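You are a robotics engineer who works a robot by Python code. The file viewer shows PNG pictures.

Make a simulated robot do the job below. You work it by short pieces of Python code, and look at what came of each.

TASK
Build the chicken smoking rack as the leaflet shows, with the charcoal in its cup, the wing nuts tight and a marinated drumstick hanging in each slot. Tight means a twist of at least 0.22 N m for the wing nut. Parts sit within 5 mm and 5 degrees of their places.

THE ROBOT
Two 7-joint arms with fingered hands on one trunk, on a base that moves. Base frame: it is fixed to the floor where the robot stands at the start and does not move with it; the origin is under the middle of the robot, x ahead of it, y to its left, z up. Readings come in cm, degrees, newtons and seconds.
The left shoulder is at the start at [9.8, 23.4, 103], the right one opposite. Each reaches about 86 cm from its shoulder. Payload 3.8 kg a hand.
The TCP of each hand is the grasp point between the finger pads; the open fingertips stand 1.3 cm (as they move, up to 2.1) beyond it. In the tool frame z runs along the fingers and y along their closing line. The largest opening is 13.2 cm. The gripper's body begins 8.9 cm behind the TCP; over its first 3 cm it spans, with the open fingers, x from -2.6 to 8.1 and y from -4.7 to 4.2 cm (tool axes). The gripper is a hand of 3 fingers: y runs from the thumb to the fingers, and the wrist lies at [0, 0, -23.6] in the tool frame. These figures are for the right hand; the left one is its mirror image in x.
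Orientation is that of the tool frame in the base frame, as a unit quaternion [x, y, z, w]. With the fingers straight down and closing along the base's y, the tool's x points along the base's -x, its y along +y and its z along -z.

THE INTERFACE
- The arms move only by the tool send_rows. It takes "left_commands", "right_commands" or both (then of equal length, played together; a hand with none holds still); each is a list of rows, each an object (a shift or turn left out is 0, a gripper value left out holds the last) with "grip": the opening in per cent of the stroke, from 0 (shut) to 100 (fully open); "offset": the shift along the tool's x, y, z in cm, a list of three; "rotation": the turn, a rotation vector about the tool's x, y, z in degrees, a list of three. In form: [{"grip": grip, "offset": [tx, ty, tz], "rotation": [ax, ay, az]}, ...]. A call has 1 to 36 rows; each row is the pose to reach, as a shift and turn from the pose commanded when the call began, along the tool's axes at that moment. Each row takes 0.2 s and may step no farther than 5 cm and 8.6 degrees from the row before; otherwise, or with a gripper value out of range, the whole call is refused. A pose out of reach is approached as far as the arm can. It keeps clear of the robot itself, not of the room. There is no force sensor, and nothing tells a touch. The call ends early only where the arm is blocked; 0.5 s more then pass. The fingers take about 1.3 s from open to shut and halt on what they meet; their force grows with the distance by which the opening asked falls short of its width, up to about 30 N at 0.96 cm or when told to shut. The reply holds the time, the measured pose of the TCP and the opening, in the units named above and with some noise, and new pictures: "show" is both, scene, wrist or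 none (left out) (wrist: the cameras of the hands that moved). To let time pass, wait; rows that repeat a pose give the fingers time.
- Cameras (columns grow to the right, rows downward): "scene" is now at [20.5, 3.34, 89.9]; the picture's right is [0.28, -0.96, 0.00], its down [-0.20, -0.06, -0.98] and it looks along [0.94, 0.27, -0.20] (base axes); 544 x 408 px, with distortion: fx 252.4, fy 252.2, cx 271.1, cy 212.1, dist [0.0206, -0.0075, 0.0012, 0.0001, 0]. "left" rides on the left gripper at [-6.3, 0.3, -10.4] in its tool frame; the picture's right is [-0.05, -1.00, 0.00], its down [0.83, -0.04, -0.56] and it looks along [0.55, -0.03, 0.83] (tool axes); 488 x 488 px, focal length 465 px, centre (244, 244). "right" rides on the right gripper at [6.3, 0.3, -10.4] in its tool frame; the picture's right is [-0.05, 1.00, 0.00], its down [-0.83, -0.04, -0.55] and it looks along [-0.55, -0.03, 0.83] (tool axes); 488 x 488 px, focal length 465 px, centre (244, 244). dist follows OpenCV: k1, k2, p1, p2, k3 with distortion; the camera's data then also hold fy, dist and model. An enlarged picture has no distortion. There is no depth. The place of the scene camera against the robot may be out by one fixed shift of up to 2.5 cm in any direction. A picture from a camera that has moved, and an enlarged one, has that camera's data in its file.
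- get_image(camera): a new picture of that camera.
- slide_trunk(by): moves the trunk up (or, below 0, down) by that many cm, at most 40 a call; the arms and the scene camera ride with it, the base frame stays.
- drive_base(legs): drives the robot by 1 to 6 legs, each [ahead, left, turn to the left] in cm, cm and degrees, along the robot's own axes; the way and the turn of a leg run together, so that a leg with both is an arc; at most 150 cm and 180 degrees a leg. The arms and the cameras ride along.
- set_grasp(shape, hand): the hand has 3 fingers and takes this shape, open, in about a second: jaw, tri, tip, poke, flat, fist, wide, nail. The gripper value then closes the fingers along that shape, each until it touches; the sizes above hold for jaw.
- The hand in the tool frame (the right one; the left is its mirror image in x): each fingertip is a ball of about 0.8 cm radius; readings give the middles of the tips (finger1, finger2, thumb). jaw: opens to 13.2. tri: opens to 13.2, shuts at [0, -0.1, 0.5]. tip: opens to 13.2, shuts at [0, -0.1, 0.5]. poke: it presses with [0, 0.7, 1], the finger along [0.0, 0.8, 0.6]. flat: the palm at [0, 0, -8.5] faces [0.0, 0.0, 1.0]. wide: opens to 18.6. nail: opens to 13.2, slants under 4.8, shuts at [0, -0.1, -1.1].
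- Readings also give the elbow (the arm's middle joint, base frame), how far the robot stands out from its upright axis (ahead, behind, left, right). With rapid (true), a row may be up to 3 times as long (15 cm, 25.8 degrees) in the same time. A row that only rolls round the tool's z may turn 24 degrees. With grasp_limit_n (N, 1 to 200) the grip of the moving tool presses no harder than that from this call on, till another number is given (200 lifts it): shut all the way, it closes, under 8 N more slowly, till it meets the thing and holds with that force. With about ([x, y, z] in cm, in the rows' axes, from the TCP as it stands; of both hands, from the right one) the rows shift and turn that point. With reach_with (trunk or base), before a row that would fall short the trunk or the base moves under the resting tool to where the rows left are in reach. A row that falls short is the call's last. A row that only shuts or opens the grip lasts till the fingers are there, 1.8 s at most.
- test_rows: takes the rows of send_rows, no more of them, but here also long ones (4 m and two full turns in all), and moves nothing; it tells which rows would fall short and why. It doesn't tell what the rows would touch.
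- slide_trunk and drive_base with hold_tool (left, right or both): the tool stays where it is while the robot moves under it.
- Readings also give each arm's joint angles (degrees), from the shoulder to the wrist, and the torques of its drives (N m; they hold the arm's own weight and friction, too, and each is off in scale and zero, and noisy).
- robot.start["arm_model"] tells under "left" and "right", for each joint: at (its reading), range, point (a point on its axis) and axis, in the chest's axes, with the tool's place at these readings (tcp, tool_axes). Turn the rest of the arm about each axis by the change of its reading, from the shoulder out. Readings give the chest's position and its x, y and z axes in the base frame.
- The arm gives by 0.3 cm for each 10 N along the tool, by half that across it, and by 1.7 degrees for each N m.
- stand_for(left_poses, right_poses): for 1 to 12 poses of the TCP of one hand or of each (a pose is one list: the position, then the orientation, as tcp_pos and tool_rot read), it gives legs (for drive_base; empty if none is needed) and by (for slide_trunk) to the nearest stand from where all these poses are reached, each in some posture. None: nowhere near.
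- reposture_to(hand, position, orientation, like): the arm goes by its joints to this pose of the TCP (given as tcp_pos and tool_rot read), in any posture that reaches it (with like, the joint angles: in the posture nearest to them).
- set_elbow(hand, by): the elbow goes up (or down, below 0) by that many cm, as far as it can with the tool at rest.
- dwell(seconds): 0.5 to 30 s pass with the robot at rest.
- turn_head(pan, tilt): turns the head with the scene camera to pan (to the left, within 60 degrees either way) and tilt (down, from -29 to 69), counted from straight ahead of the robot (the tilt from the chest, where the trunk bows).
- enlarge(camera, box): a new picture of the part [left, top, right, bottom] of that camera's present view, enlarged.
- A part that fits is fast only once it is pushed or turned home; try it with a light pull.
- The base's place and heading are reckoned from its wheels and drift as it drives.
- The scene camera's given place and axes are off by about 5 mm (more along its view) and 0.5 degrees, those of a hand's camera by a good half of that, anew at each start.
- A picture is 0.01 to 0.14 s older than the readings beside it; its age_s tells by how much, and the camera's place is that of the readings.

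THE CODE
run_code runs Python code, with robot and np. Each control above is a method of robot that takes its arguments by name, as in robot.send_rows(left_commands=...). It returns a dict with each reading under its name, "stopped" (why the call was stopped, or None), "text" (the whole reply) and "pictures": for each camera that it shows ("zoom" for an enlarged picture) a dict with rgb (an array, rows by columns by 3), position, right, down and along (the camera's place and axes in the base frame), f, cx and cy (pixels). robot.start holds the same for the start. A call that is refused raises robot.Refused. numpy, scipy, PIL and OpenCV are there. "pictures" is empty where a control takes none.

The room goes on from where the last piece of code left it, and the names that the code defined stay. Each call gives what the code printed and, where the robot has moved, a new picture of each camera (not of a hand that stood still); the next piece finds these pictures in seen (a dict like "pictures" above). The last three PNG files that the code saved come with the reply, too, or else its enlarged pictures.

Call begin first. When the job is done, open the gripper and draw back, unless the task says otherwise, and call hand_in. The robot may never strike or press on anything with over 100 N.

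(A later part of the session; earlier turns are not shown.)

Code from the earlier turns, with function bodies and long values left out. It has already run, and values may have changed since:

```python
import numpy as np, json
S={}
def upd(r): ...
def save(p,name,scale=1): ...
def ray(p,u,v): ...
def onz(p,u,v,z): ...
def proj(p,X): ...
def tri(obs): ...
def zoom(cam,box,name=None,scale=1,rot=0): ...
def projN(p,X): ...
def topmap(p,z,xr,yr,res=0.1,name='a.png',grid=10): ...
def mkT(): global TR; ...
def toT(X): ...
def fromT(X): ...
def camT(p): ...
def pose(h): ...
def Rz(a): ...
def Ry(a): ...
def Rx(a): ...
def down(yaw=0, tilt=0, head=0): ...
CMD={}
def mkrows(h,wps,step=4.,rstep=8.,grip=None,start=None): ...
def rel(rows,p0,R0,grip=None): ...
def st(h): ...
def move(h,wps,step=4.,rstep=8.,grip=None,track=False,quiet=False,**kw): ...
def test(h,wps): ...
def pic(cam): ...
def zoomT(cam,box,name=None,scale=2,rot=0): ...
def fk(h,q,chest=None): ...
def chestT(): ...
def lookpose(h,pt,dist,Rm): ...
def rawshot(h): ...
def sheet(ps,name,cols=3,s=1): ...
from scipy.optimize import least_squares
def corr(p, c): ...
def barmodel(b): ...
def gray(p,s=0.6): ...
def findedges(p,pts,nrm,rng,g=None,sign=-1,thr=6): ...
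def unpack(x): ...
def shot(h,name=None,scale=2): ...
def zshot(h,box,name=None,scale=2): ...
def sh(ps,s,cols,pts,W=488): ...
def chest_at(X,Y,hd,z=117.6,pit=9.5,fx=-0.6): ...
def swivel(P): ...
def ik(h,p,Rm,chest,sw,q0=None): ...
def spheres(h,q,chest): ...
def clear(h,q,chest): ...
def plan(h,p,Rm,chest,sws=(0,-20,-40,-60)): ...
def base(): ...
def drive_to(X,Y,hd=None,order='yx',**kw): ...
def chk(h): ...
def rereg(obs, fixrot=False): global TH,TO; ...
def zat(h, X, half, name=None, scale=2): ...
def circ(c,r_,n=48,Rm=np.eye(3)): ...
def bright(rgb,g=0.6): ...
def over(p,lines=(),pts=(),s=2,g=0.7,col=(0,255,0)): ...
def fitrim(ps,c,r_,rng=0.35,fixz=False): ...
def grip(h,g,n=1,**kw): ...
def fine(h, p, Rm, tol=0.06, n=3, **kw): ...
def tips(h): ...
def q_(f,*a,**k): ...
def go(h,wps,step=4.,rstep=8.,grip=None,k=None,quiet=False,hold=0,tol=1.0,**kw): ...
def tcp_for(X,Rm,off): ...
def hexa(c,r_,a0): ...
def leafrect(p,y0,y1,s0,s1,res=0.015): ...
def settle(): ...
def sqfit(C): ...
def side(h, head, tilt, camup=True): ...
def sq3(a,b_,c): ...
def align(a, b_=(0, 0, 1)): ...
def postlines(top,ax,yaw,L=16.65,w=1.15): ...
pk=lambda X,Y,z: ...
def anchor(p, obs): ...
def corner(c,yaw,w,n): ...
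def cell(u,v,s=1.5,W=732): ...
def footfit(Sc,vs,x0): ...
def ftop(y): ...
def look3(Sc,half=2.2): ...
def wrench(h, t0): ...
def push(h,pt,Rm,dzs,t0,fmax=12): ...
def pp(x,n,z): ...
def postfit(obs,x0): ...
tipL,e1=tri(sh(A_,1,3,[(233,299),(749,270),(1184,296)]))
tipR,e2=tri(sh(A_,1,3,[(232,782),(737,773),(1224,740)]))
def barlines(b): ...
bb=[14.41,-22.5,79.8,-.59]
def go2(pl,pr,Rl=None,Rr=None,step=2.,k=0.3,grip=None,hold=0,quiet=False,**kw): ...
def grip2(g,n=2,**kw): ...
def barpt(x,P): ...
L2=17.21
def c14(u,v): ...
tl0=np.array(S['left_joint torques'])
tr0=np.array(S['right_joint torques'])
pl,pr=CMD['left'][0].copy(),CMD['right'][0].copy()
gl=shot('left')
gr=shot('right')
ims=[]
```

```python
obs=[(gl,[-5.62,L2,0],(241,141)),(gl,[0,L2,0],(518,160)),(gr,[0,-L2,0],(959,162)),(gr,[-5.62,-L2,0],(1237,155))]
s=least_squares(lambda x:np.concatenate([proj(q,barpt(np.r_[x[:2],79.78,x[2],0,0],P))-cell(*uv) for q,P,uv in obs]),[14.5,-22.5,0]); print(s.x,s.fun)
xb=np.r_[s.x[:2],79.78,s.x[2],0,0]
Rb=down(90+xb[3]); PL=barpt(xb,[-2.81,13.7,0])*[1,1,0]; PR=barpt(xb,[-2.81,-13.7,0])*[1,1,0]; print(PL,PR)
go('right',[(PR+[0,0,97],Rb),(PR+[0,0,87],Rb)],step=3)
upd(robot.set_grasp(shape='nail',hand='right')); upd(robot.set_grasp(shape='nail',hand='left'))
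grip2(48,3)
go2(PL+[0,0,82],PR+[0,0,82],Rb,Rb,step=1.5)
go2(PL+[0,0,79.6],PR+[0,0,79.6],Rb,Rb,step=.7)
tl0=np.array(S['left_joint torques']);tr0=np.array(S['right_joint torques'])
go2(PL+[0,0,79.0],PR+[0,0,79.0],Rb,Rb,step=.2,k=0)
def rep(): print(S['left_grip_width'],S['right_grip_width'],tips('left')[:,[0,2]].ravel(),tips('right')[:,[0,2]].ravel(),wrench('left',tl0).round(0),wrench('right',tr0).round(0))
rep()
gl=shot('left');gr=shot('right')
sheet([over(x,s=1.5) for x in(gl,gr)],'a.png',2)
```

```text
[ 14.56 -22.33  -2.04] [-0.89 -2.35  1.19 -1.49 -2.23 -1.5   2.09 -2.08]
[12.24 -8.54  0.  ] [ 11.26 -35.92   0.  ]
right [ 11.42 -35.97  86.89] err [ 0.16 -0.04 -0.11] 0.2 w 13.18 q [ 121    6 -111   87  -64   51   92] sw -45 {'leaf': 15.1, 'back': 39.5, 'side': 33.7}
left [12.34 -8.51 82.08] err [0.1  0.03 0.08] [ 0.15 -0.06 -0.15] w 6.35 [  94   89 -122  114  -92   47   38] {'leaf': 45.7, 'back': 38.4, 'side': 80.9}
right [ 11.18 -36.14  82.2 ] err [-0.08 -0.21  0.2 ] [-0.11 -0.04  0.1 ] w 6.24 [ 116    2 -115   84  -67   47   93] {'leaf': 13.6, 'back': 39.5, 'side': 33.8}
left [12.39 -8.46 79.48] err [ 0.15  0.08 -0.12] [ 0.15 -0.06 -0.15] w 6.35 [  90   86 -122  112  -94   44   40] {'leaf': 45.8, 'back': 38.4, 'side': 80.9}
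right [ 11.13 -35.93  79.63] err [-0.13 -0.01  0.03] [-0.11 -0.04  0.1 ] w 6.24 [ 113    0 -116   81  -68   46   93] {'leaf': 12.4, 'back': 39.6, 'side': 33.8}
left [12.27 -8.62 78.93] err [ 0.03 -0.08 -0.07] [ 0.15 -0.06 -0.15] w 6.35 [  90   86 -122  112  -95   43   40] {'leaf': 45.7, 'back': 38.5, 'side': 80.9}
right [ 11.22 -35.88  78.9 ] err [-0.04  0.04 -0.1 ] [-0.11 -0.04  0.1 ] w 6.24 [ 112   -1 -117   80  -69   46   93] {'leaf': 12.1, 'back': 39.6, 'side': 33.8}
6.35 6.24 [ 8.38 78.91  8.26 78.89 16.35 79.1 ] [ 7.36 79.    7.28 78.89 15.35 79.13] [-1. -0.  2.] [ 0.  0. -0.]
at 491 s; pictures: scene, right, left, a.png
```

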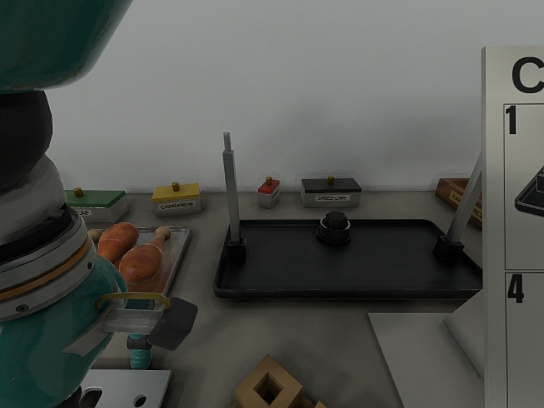

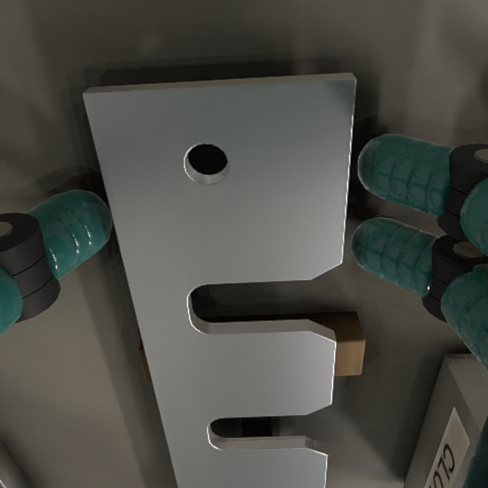

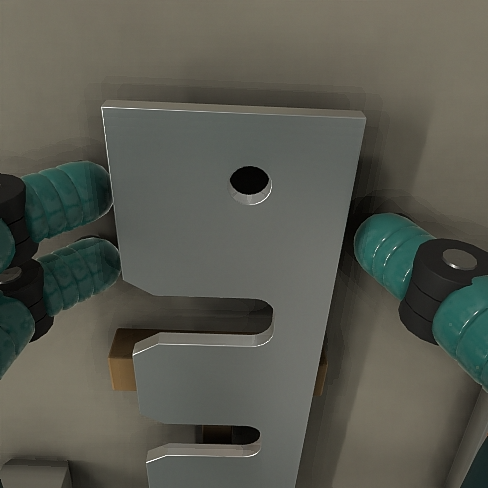

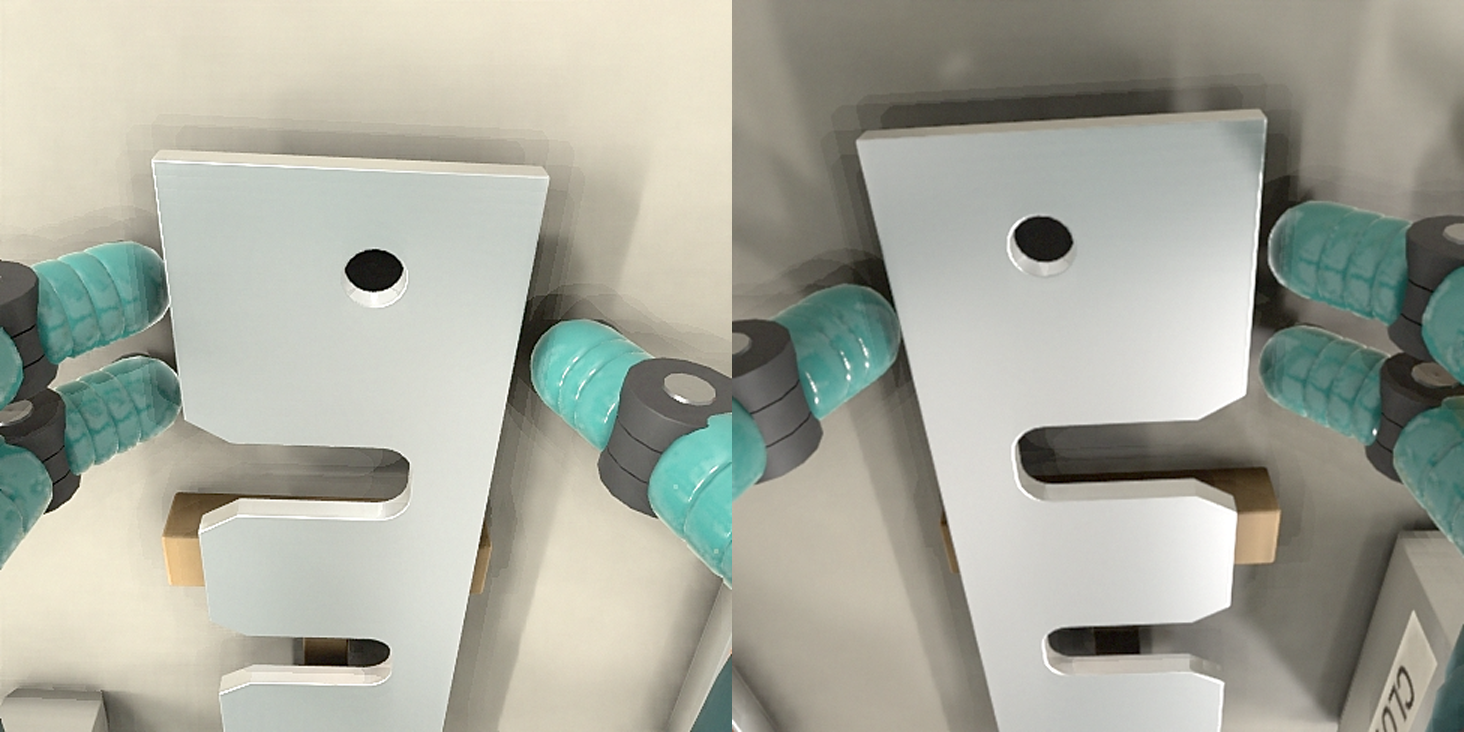

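```python
ims=[]
for g,z in[(44,78.55),(40,78.2),(36,77.9),(31,77.85)]:
    go2(PL+[0,0,z],PR+[0,0,z],Rb,Rb,step=.2,k=0,grip=g,hold=2,quiet=True,grasp_limit_n=10); rep()
    ims+=[shot('left'),shot('right')]
sheet([over(x,s=.8) for x in ims],'a.png',4)
```

```text
5.81 5.8 [ 9.   78.91  8.91 78.89 15.36 79.15] [ 8.15 78.86  8.15 78.86 14.5  78.89] [-2.  0.  4.] [ 1.  1. -2.]
3.9 4.54 [ 9.45 79.34  9.46 79.26 14.78 79.5 ] [ 8.2  79.24  8.23 79.18 14.38 79.43] [-1.  0.  2.] [ 1.  0. -2.]
4.84 4.82 [ 9.04 79.04  8.89 79.05 15.53 79.1 ] [ 7.92 78.95  8.02 78.92 14.4  79.06] [-2. -0.  3.] [ 1.  1. -3.]
4.01 4.07 [ 9.46 78.93  9.36 78.98 15.25 79.02] [ 8.22 78.82  8.24 78.81 14.13 79.05] [-0. -1. -0.] [ 1.  1. -2.]
at 496 s; pictures: scene, right, left, a.png
```

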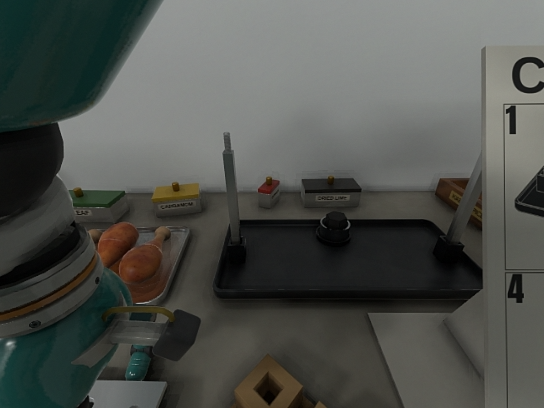

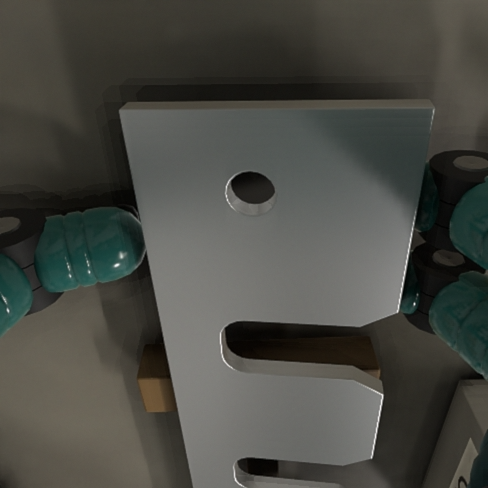

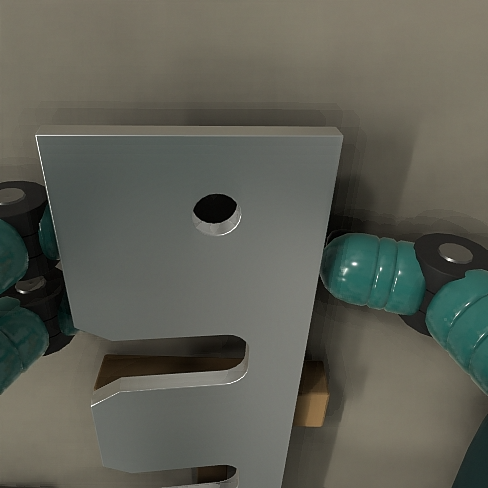

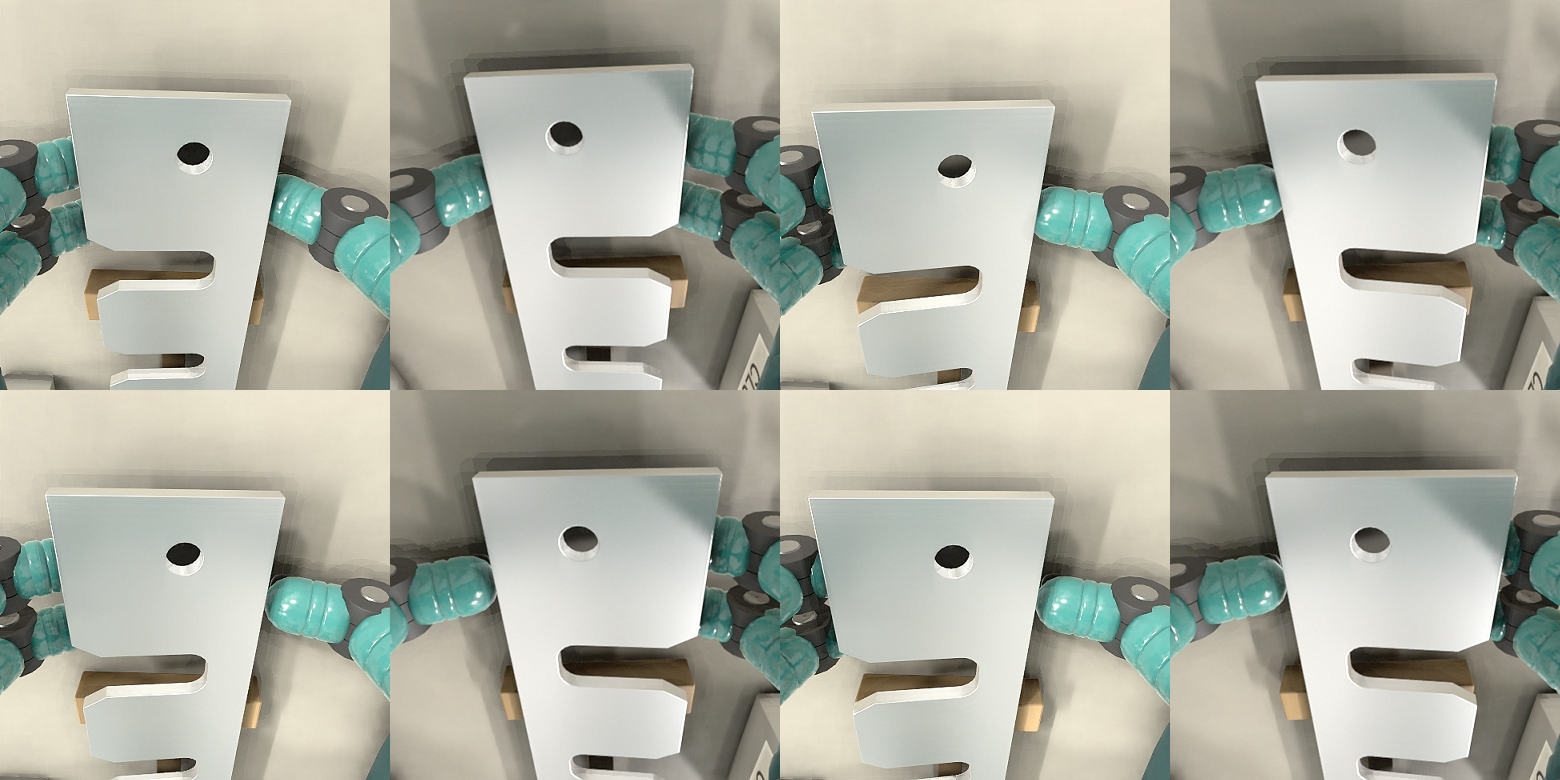

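```python
Rb2=Ry(2)@Rb; ims=[]
go2(PL+[0,0,77.7],PR+[0,0,77.7],Rb2,Rb2,step=.1,k=0,quiet=True); rep()
for g in(26,21):
    grip2(g,3,grasp_limit_n=10); rep()
    ims+=[shot('left'),shot('right')]
sheet([over(x,s=1.3) for x in ims],'a.png',2)
```

```text
4.02 4.16 [ 9.48 78.85  9.38 78.92 15.17 78.87] [ 8.33 78.9   8.42 78.76 14.32 78.88] [-1. -0.  4.] [2. 1. 1.]
2.78 2.9 [10.1  78.88 10.09 79.08 14.44 79.  ] [ 9.07 78.76  9.06 78.9  13.46 78.81] [-1. -0.  2.] [ 1.  1. -2.]
2.74 2.44 [10.08 78.9   9.9  78.96 14.42 79.02] [ 9.12 78.87  9.37 78.82 13.27 78.84] [-1.  0.  3.] [ 1.  2. -3.]
at 500 s; pictures: scene, right, left, a.png
```

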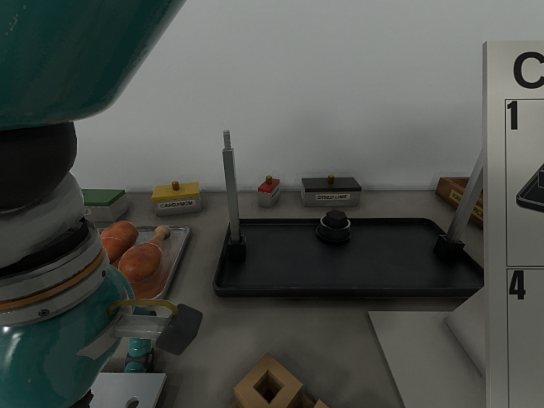

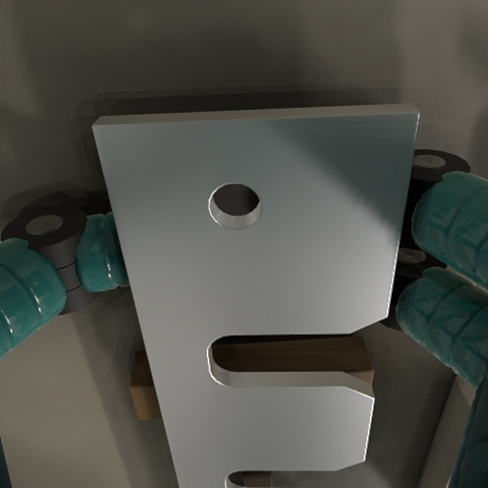

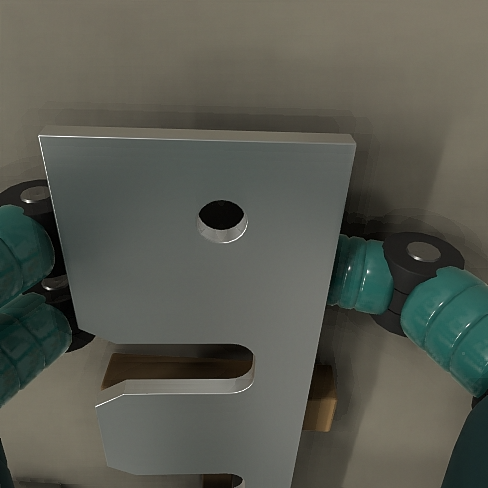

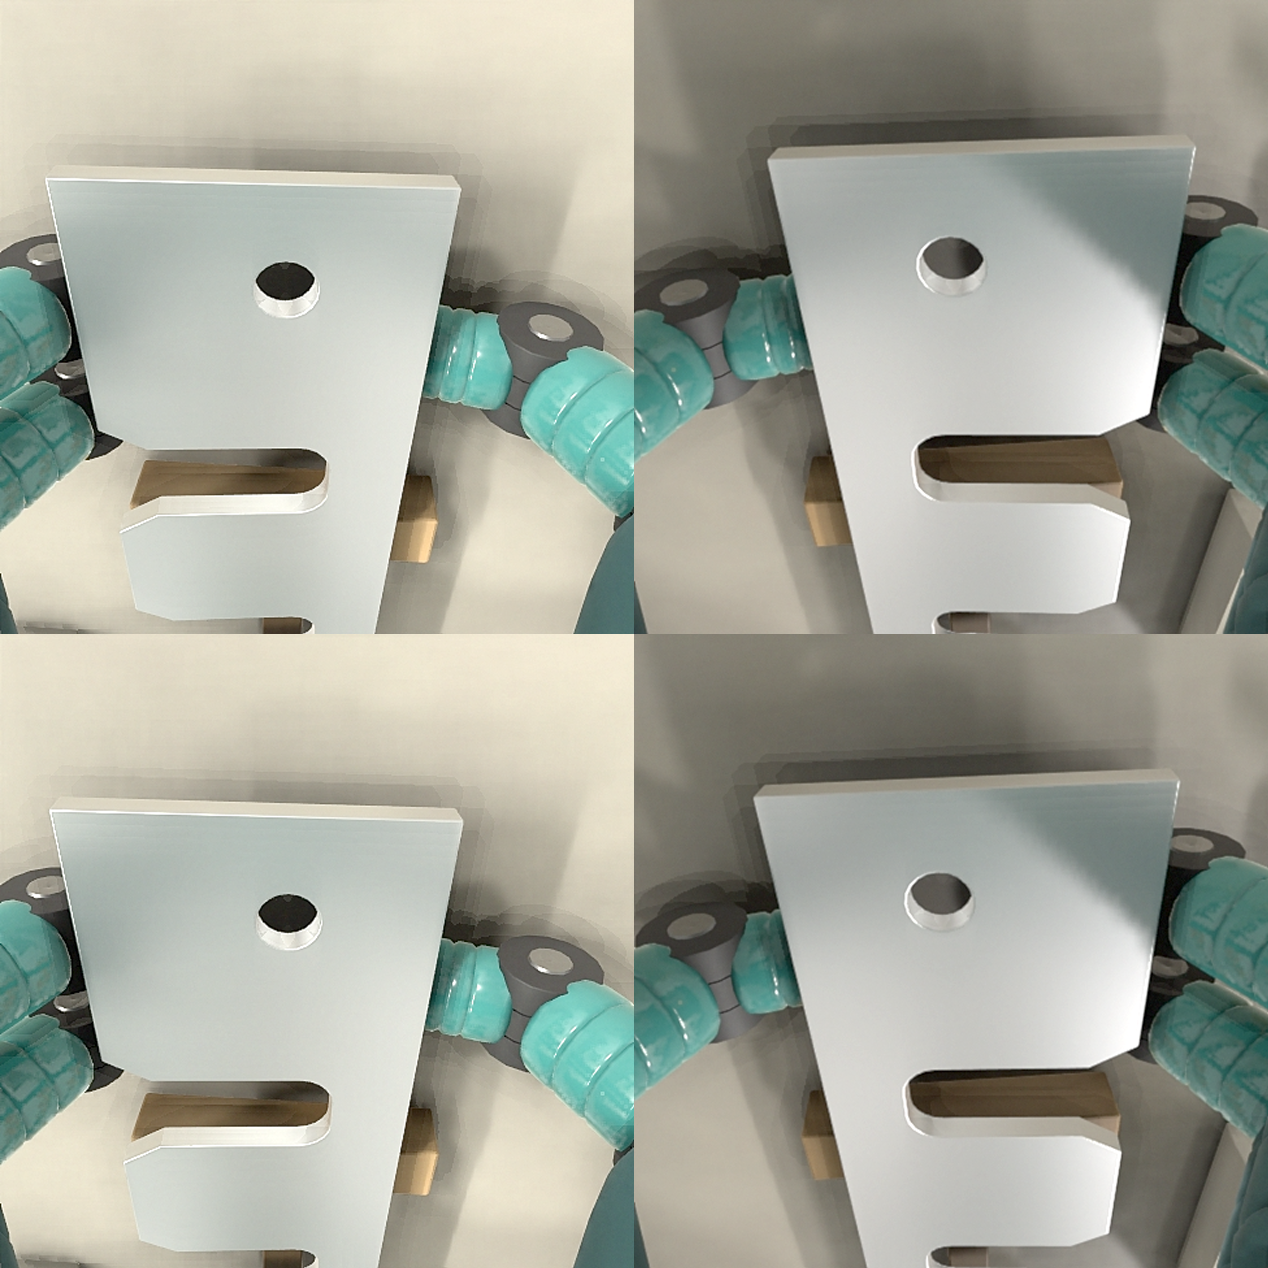

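```python
go2(PL+[0,0,79.7],PR+[0,0,79.7],Rb2,Rb2,step=.3,k=0,quiet=True); rep()
g1l=shot('left');g1r=shot('right')
upd(robot.dwell(seconds=5)); rep()
gl=shot('left');gr=shot('right')
sheet([over(x,s=1.5) for x in(g1l,g1r,gl,gr)],'a.png',2)
```

```text
2.75 2.76 [10.17 80.72  9.99 80.78 14.67 80.72] [ 9.07 80.9   9.2  80.97 13.56 80.85] [-1.  0.  1.] [ 0.  0. -2.]
2.75 2.74 [10.18 80.7  10.   80.76 14.68 80.7 ] [ 9.06 80.87  9.2  80.94 13.56 80.82] [-2.  1.  3.] [ 1.  0. -4.]
at 506 s; pictures: scene, right, left, a.png
```

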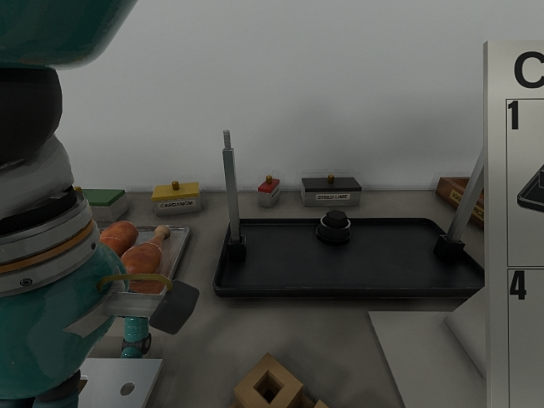

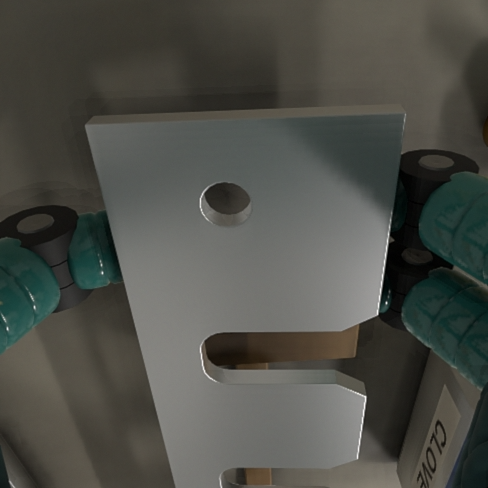

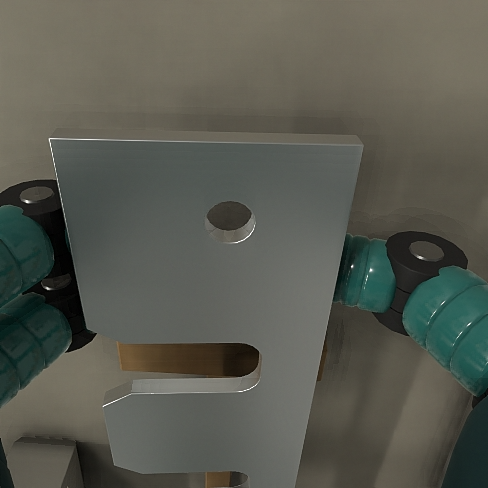

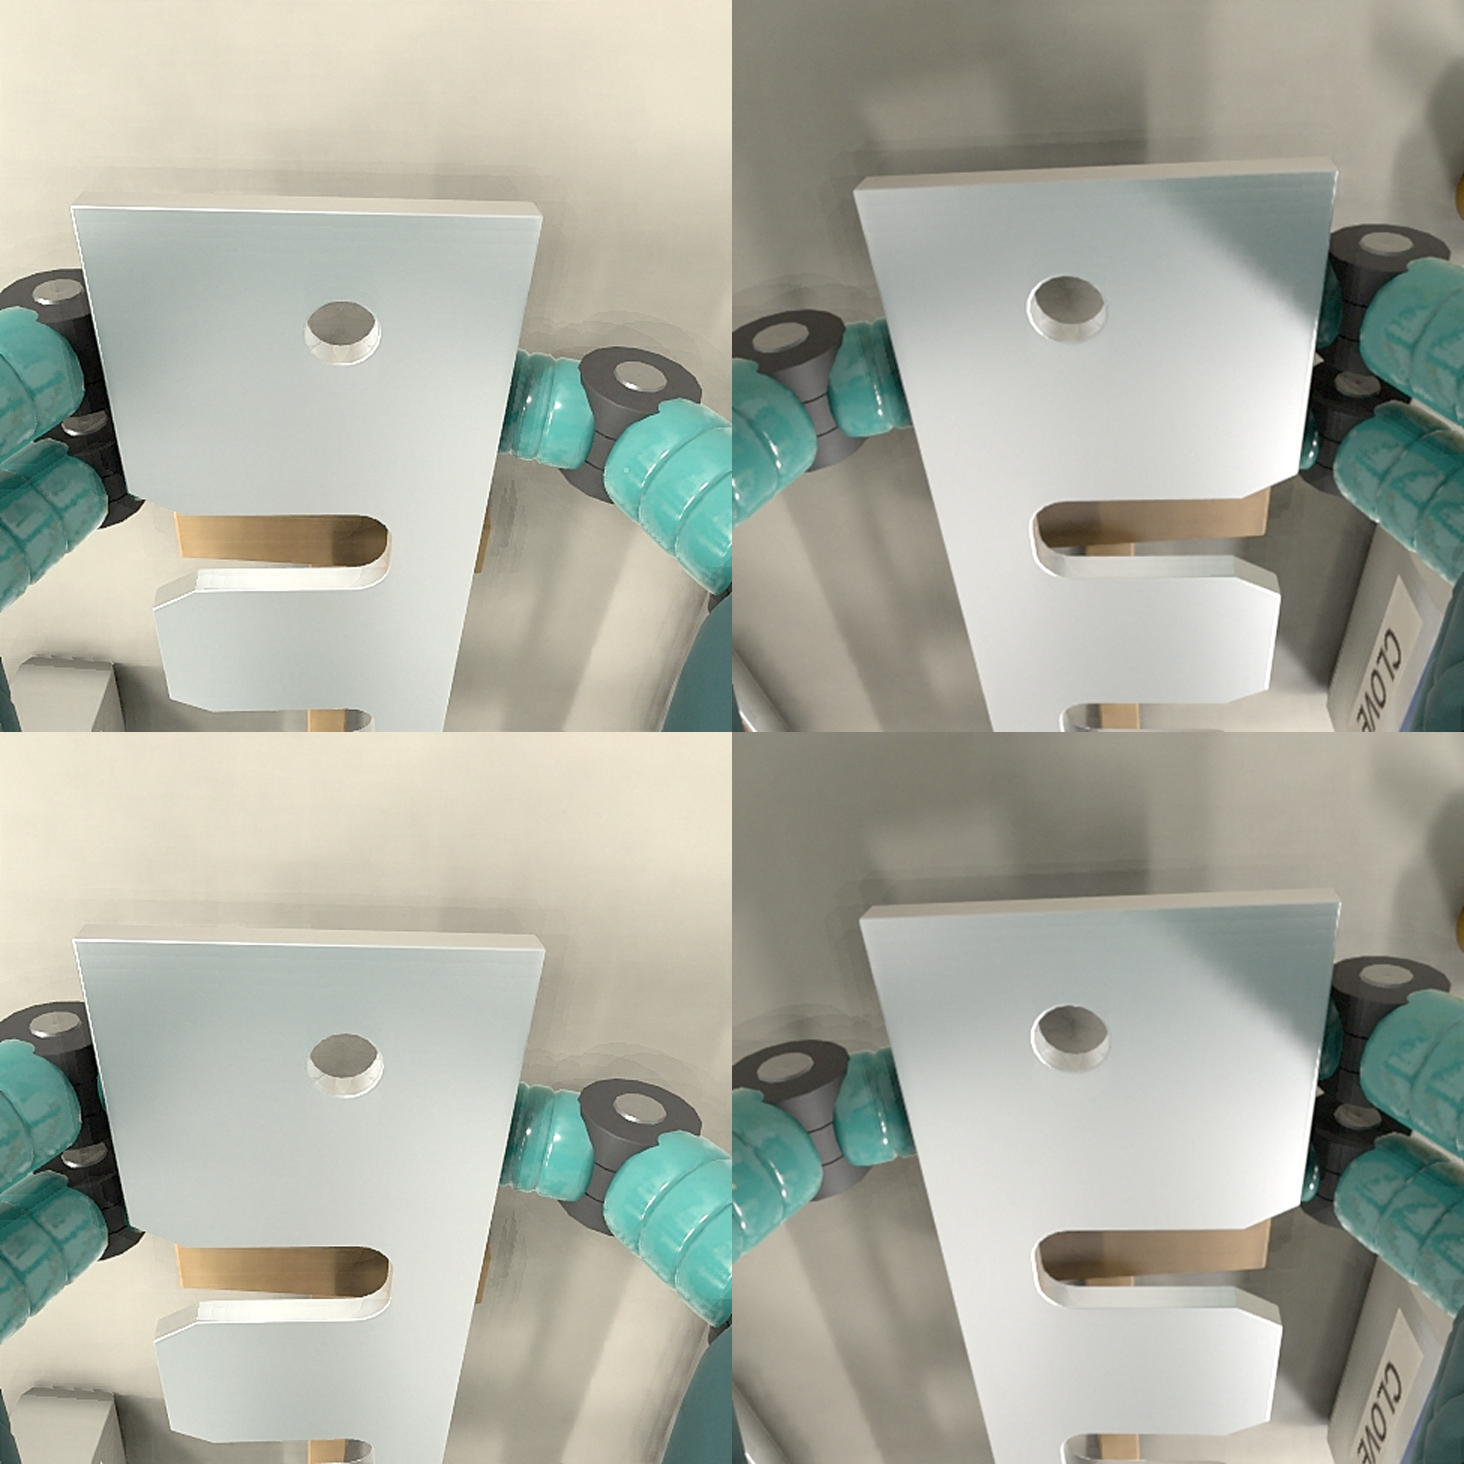

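```python
obs=[(gl,[-5.62,L2,0],(74,939)),(gl,[0,L2,0],(545,950)),(gl,[-5.62,12.6,0],(130,1226)),(gl,[-5.62,9.8,0],(156,1338)),(gl,[-5.62,7,0],(170,1428)),
     (gr,[0,-L2,0],(860,921)),(gr,[-5.62,-L2,0],(1341,903)),(gr,[-5.62,-12.6,0],(1300,1203)),(gr,[-5.62,-9.8,0],(1282,1326)),(gr,[-5.62,-7,0],(1270,1419))]
for sel in(obs,obs[:5],obs[5:]):
    s=least_squares(lambda x:np.concatenate([proj(q,barpt(x,P))-cell(*uv) for q,P,uv in sel]),[14,-22.5,82,-2,3,0]); print(s.x,s.fun.round(0))
    print('  holes',barpt(s.x,[-2.38,15.47,0]),barpt(s.x,[-2.38,-15.47,0]),'back edge',barpt(s.x,[0,13.7,-.5]),barpt(s.x,[0,-13.7,-.5]))
print(tips('left'),tips('right'))
tz=101.5
test('right',[(PR+[0,0,tz],Rb),([24,-48,tz],Rb),([30.3,-73,tz],Rb),([30.3,-73,92.5],Rb)])
test('left',[(PL+[0,0,tz],Rb),([24.5,-20.6,tz],Rb),([30.6,-45.6,tz],Rb),([30.6,-45.6,92.5],Rb)])
```

```text
[ 14.26 -22.14  81.99  -1.71   4.37   0.55] [-3. -2.  4. -3. -0. -1. -1.  1.  2. -1. -3. -3.  1. -5.  0.  0.  1.  0.
  1.  2.]
  holes [12.36 -6.6  82.32] [ 11.41 -37.53  82.02] back edge [14.64 -8.44 81.63] [ 13.8  -35.82  81.36]
[ 14.18 -22.26  81.96  -1.95   4.84   0.07] [-0.  0.  0. -0.  1. -1. -2.  1.  1. -0.]
  holes [12.34 -6.72 82.18] [ 11.28 -37.64  82.14] back edge [14.6  -8.57 81.48] [ 13.67 -35.95  81.45]
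[ 14.25 -22.06  81.79  -1.72   4.84   0.16] [ 0.  0.  0. -1. -0.  1.  0. -0. -0. -0.]
  holes [12.34 -6.52 82.04] [ 11.41 -37.45  81.95] back edge [14.62 -8.36 81.33] [ 13.79 -35.75  81.25]
[[10.18 -7.27 80.7 ]
 [10.   -9.64 80.76]
 [14.68 -8.66 80.7 ]] [[  9.06 -36.93  80.87]
 [  9.2  -34.51  80.94]
 [ 13.56 -35.91  80.82]]
every row is in reach
right fingertips at the last pose, as now bent (base frame): [[102.6, -13.4, 93.7], [101.1, -11.5, 93.7], [105.1, -9.4, 93.8]]
every row is in reach
left fingertips at the last pose, as now bent (base frame): [[81.9, 8.1, 93.5], [83.6, 6.3, 93.5], [86.0, 10.3, 93.6]]
at 506 s; pictures: scene
```

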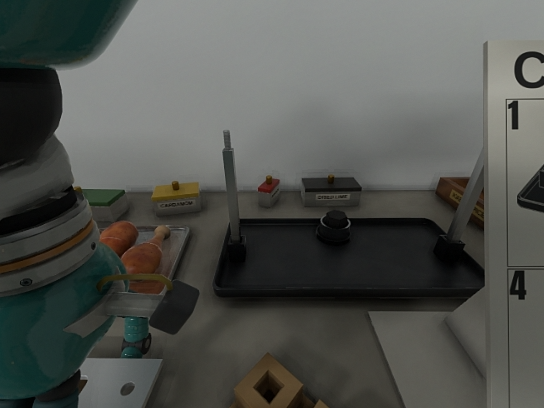

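```python
go2(PL+[0,0,78.7],PR+[0,0,78.7],Rb,Rb,step=.3,k=0,quiet=True)
grip2(17,3,grasp_limit_n=6); rep()
grip2(13,3); rep()
go2(PL+[0,0,80],PR+[0,0,80],Rb,Rb,step=.3,k=0.2,quiet=True); upd(robot.dwell(seconds=3)); rep()
gl=shot('left');gr=shot('right')
sheet([over(x,s=1.5) for x in(gl,gr)],'a.png',2)
```

```text
1.99 2.0 [10.47 79.76 10.42 79.95 13.97 80.06] [ 9.47 79.81  9.61 79.88 13.07 79.98] [-2.  1.  3.] [ 1.  0. -2.]
1.47 1.49 [10.68 79.77 10.62 79.78 13.8  79.89] [ 9.73 79.7   9.72 79.76 12.8  79.84] [-1.  0.  2.] [ 1.  1. -3.]
1.66 1.61 [10.67 81.03 10.55 80.96 13.88 81.11] [ 9.54 80.97  9.66 80.94 12.9  81.01] [-1.  1.  2.] [ 1.  0. -3.]
at 514 s; pictures: scene, right, left, a.png
```

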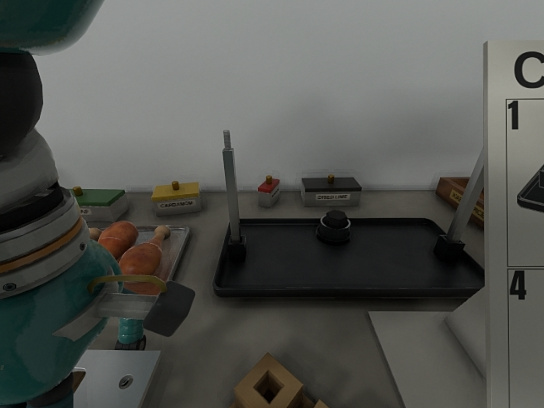

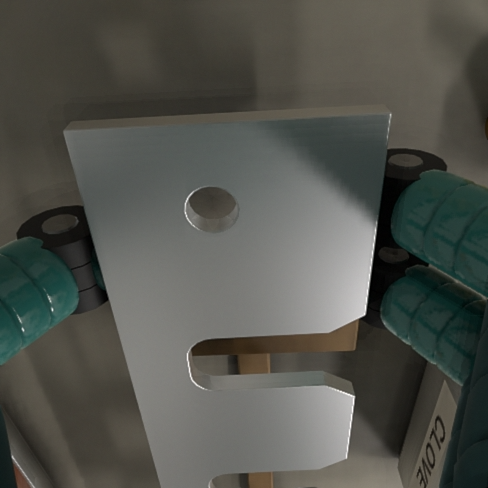

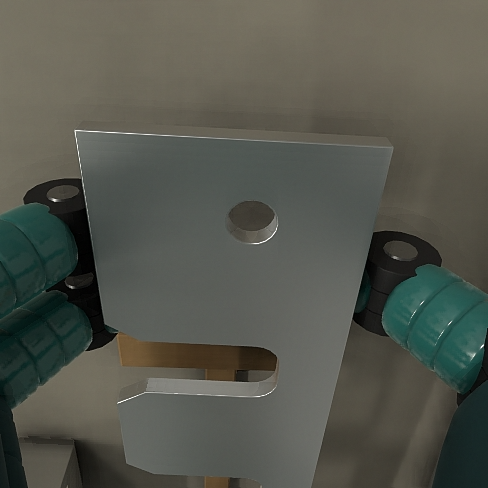

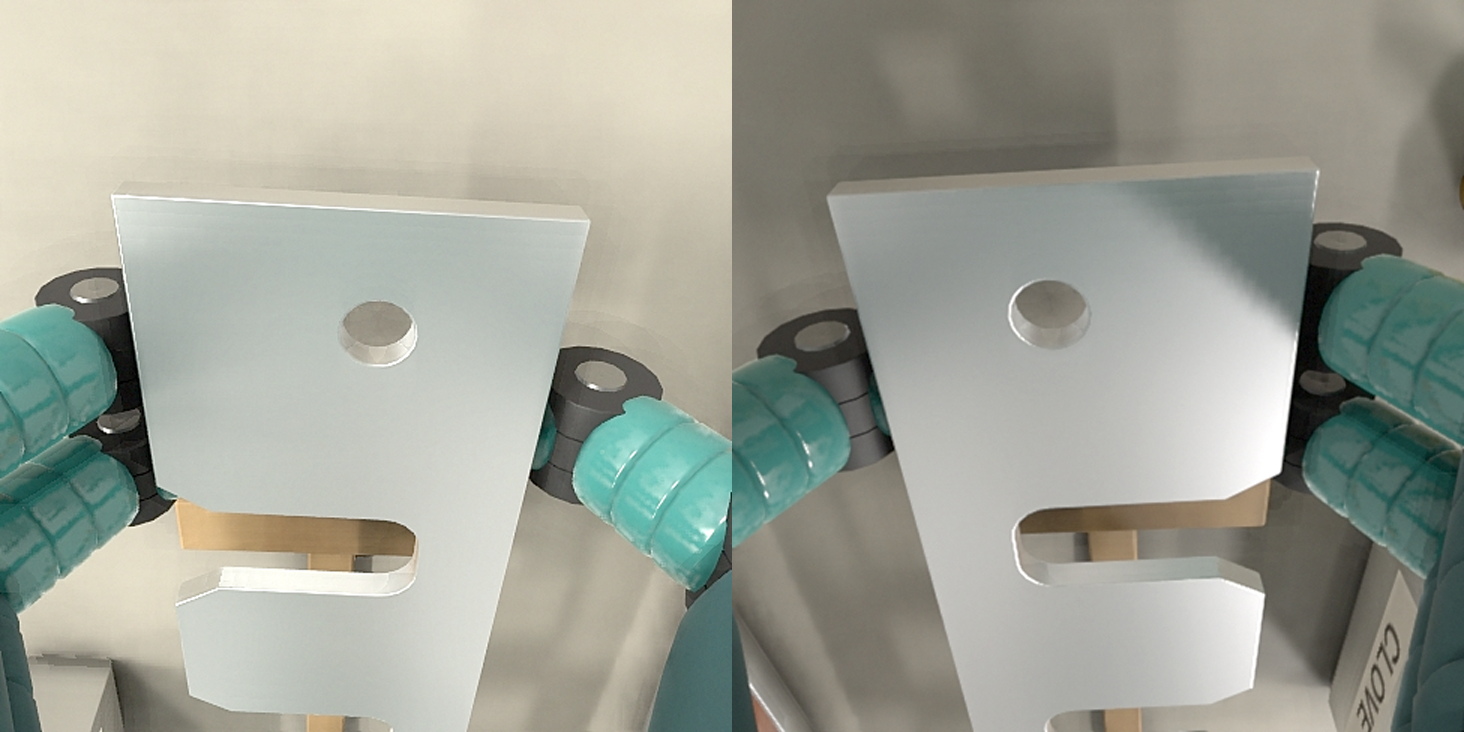

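```python
Rb=down(89.25); bd=Rz(-.75)@[0,1,0]
def bar_to(c,z,step=1.5,k=0.5,**kw):
    c=np.array([c[0],c[1],z]); return go2(c+bd*13.7,c-bd*13.7,Rb,Rb,step=step,k=k,**kw)
c0=(PL+PR)/2
bar_to(c0,90,quiet=True); bar_to(c0,101,quiet=True); rep()
bar_to([20,-33],101,quiet=True); bar_to([27,-46],101); 
bar_to([27,-59.1],101); settle()
gl=shot('left');gr=shot('right')
sheet([over(x,s=1.5) for x in(gl,gr)],'a.png',2)
```

```text
1.66 1.61 [ 10.09 102.16  10.17 102.07  13.46 102.22] [  9.92 102.29   9.98 102.25  13.26 102.32] [-11.   4.  10.] [-2. -1. -4.]
left [ 27.11 -32.3  101.03] err [-0.07  0.    0.03] [-0.15  0.06  0.1 ] w 1.66 [ 115   57 -105   92  -66   73   51] {'leaf': 25.2, 'back': 23.8, 'side': 73.1}
right [ 26.9  -59.68 101.04] err [0.08 0.02 0.04] [0.17 0.19 0.1 ] w 1.61 [ 119   46 -108   88  -61   70   55] {'leaf': 5.2, 'back': 23.9, 'side': 25.0}
left [ 27.19 -45.46 100.83] err [ 0.01 -0.06 -0.17] [ 0.4  -0.08  0.2 ] w 1.66 [ 116   38 -101   82  -64   74   60] {'leaf': 13.9, 'back': 23.7, 'side': 60.0}
right [ 26.95 -72.8  101.  ] err [ 0.13 -0.    0.  ] [ 0.    0.   -0.16] w 1.61 [ 118   63 -112   94  -64   70   43] {'leaf': 5.1, 'back': 24.1, 'side': 16.2}
at 526 s; pictures: scene, right, left, a.png
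```

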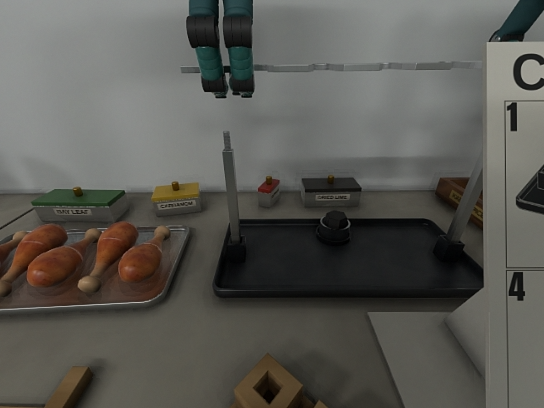

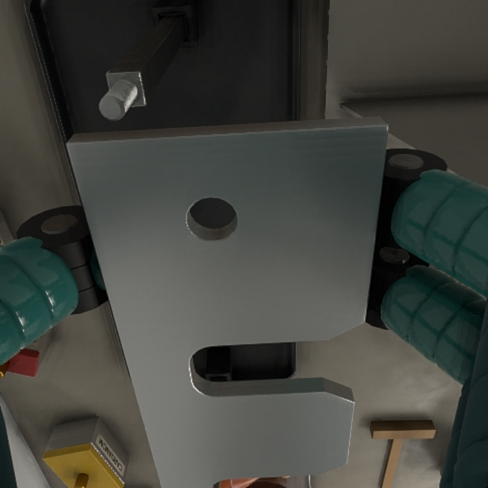

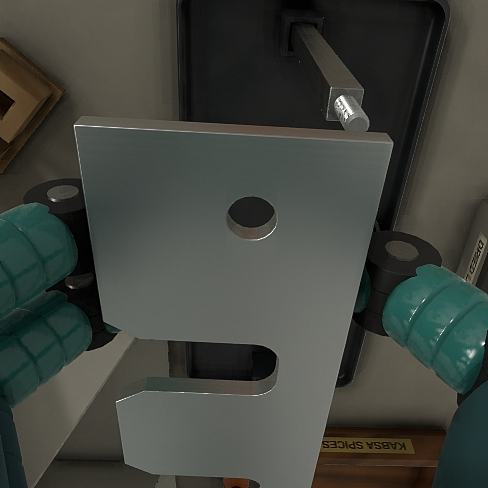

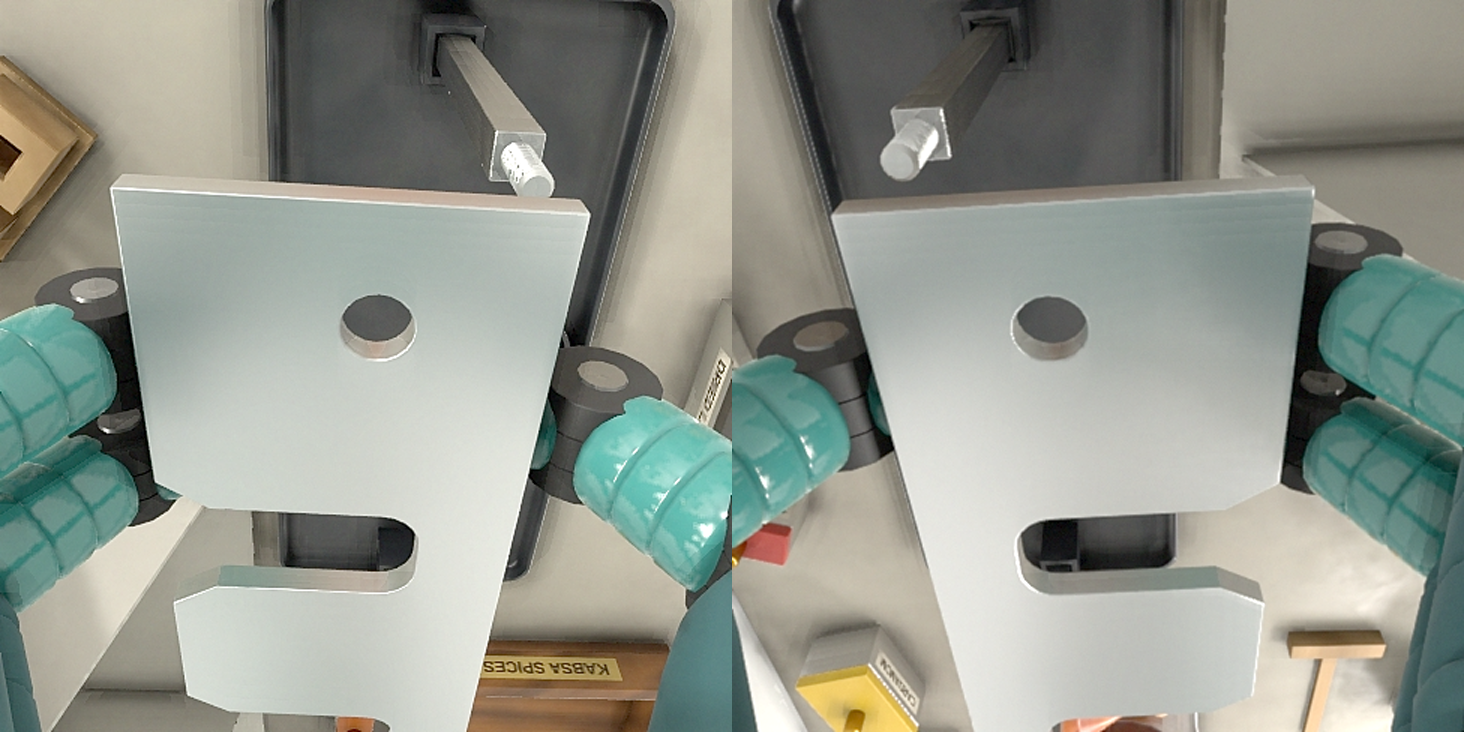

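```python
obsL=[(gl,[-5.62,L2,0],(111,187)),(gl,[0,L2,0],(590,213)),(gl,[-5.62,12.6,0],(157,486)),(gl,[-5.62,9.8,0],(175,603)),(gl,[-5.62,7,0],(188,696))]
obsR=[(gr,[0,-L2,0],(832,214)),(gr,[-5.62,-L2,0],(1314,188)),(gr,[-5.62,-12.6,0],(1282,484)),(gr,[-5.62,-9.8,0],(1263,603)),(gr,[-5.62,-7,0],(1253,697))]
HO={}
for h,sel,huv,tuv in(('left',obsL,(378,327),(538,186)),('right',obsR,(1049,328),(896,164))):
    s=least_squares(lambda x:np.concatenate([proj(q,barpt(x,P))-cell(*uv) for q,P,uv in sel]),[30,-59,103,-1,3,0]); print(s.x,s.fun.round(0))
    sg=1 if h=='left' else -1; hm=barpt(s.x,[-2.38,sg*15.47,0]); ho=onz(sel[0][0],*cell(*huv),hm[2]); tp=onz(sel[0][0],*cell(*tuv),97.15)
    p,Rm=pose(h); HO[h]=(Rm.T@(ho-p),tp); print(h,hm,ho,'tip',tp,'hole in hand',ho-p)
print(tipL,tipR)
```

```text
[ 29.74 -58.93 103.67  -0.65  -0.5   -0.36] [ 0.  1.  0. -0. -1. -1. -0.  0.  0.  0.]
left [ 27.54 -43.43 103.55] [ 27.51 -43.38 103.55] tip [ 31.   -43.57  97.15] hole in hand [0.32 2.06 2.72]
[ 29.6  -58.72 103.59  -0.83  -0.8    0.19] [ 0.  0.  1. -0. -2.  0.  1.  0.  0. -0.]
right [ 27.   -74.15 103.51] [ 26.99 -74.21 103.51] tip [ 30.47 -74.6   97.15] hole in hand [ 0.02 -1.42  2.55]
[ 30.93 -43.58  97.17] [ 30.53 -74.61  97.12]
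at 526 s; pictures: none, as the robot has not moved
```

```python
print(pose('left')[0],pose('right')[0],HO)
```

```text
[ 27.19 -45.44 100.83] [ 26.97 -72.79 100.96] {'left': (array([-2.08, -0.3 , -2.71]), array([ 31.  , -43.57,  97.15])), 'right': (array([ 1.42, -0.04, -2.54]), array([ 30.47, -74.6 ,  97.15]))}
at 526 s; pictures: none, as the robot has not moved
```

```python
PL=np.array([30.65,-45.64]);PR=np.array([30.47,-73.18])
go2([*PL,100.8],[*PR,100.95],step=1.0,k=0.5)
go2([*PL,97.0],[*PR,97.15],step=1.0,k=0.5)
ps=[zat('left',[30.95,-43.58,98.3],2.5),zat('right',[30.5,-74.6,98.3],2.5)]
ims=[]
for h,p in zip(('left','right'),ps):
    P,Rm=pose(h); hole=P+Rm@HO[h][0]; print(h,hole)
    ims.append(over(p,[circ(hole,0.515),circ(HO[h][1],0.4)],[hole],s=1.5))
sheet(ims,'a.png',2)
```

```text
left [ 30.61 -45.58 100.65] err [-0.04  0.06 -0.15] [ 0.05  0.02 -0.  ] w 1.66 [ 114   34 -100   70  -63   77   54] {'leaf': 15.4, 'back': 20.3, 'side': 59.8}
right [ 30.4  -73.11 101.03] err [-0.07  0.07  0.08] [-0.11 -0.04 -0.08] w 1.61 [ 115   59 -111   83  -62   72   38] {'leaf': 8.4, 'back': 20.4, 'side': 18.0}
left [ 30.62 -45.69  97.01] err [-0.03 -0.05  0.01] [ 0.24  0.1  -0.15] w 1.66 [ 111   32 -102   70  -65   73   54] {'leaf': 15.2, 'back': 20.2, 'side': 59.8}
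right [ 30.36 -72.99  97.14] err [-0.11  0.19 -0.01] [-0.05 -0.02 -0.04] w 1.61 [ 112   57 -113   83  -64   68   38] {'leaf': 7.9, 'back': 20.4, 'side': 18.3}
left [ 30.95 -43.64  99.74]
right [ 30.38 -74.4   99.69]
at 529 s; pictures: scene, right, left, a.png
```

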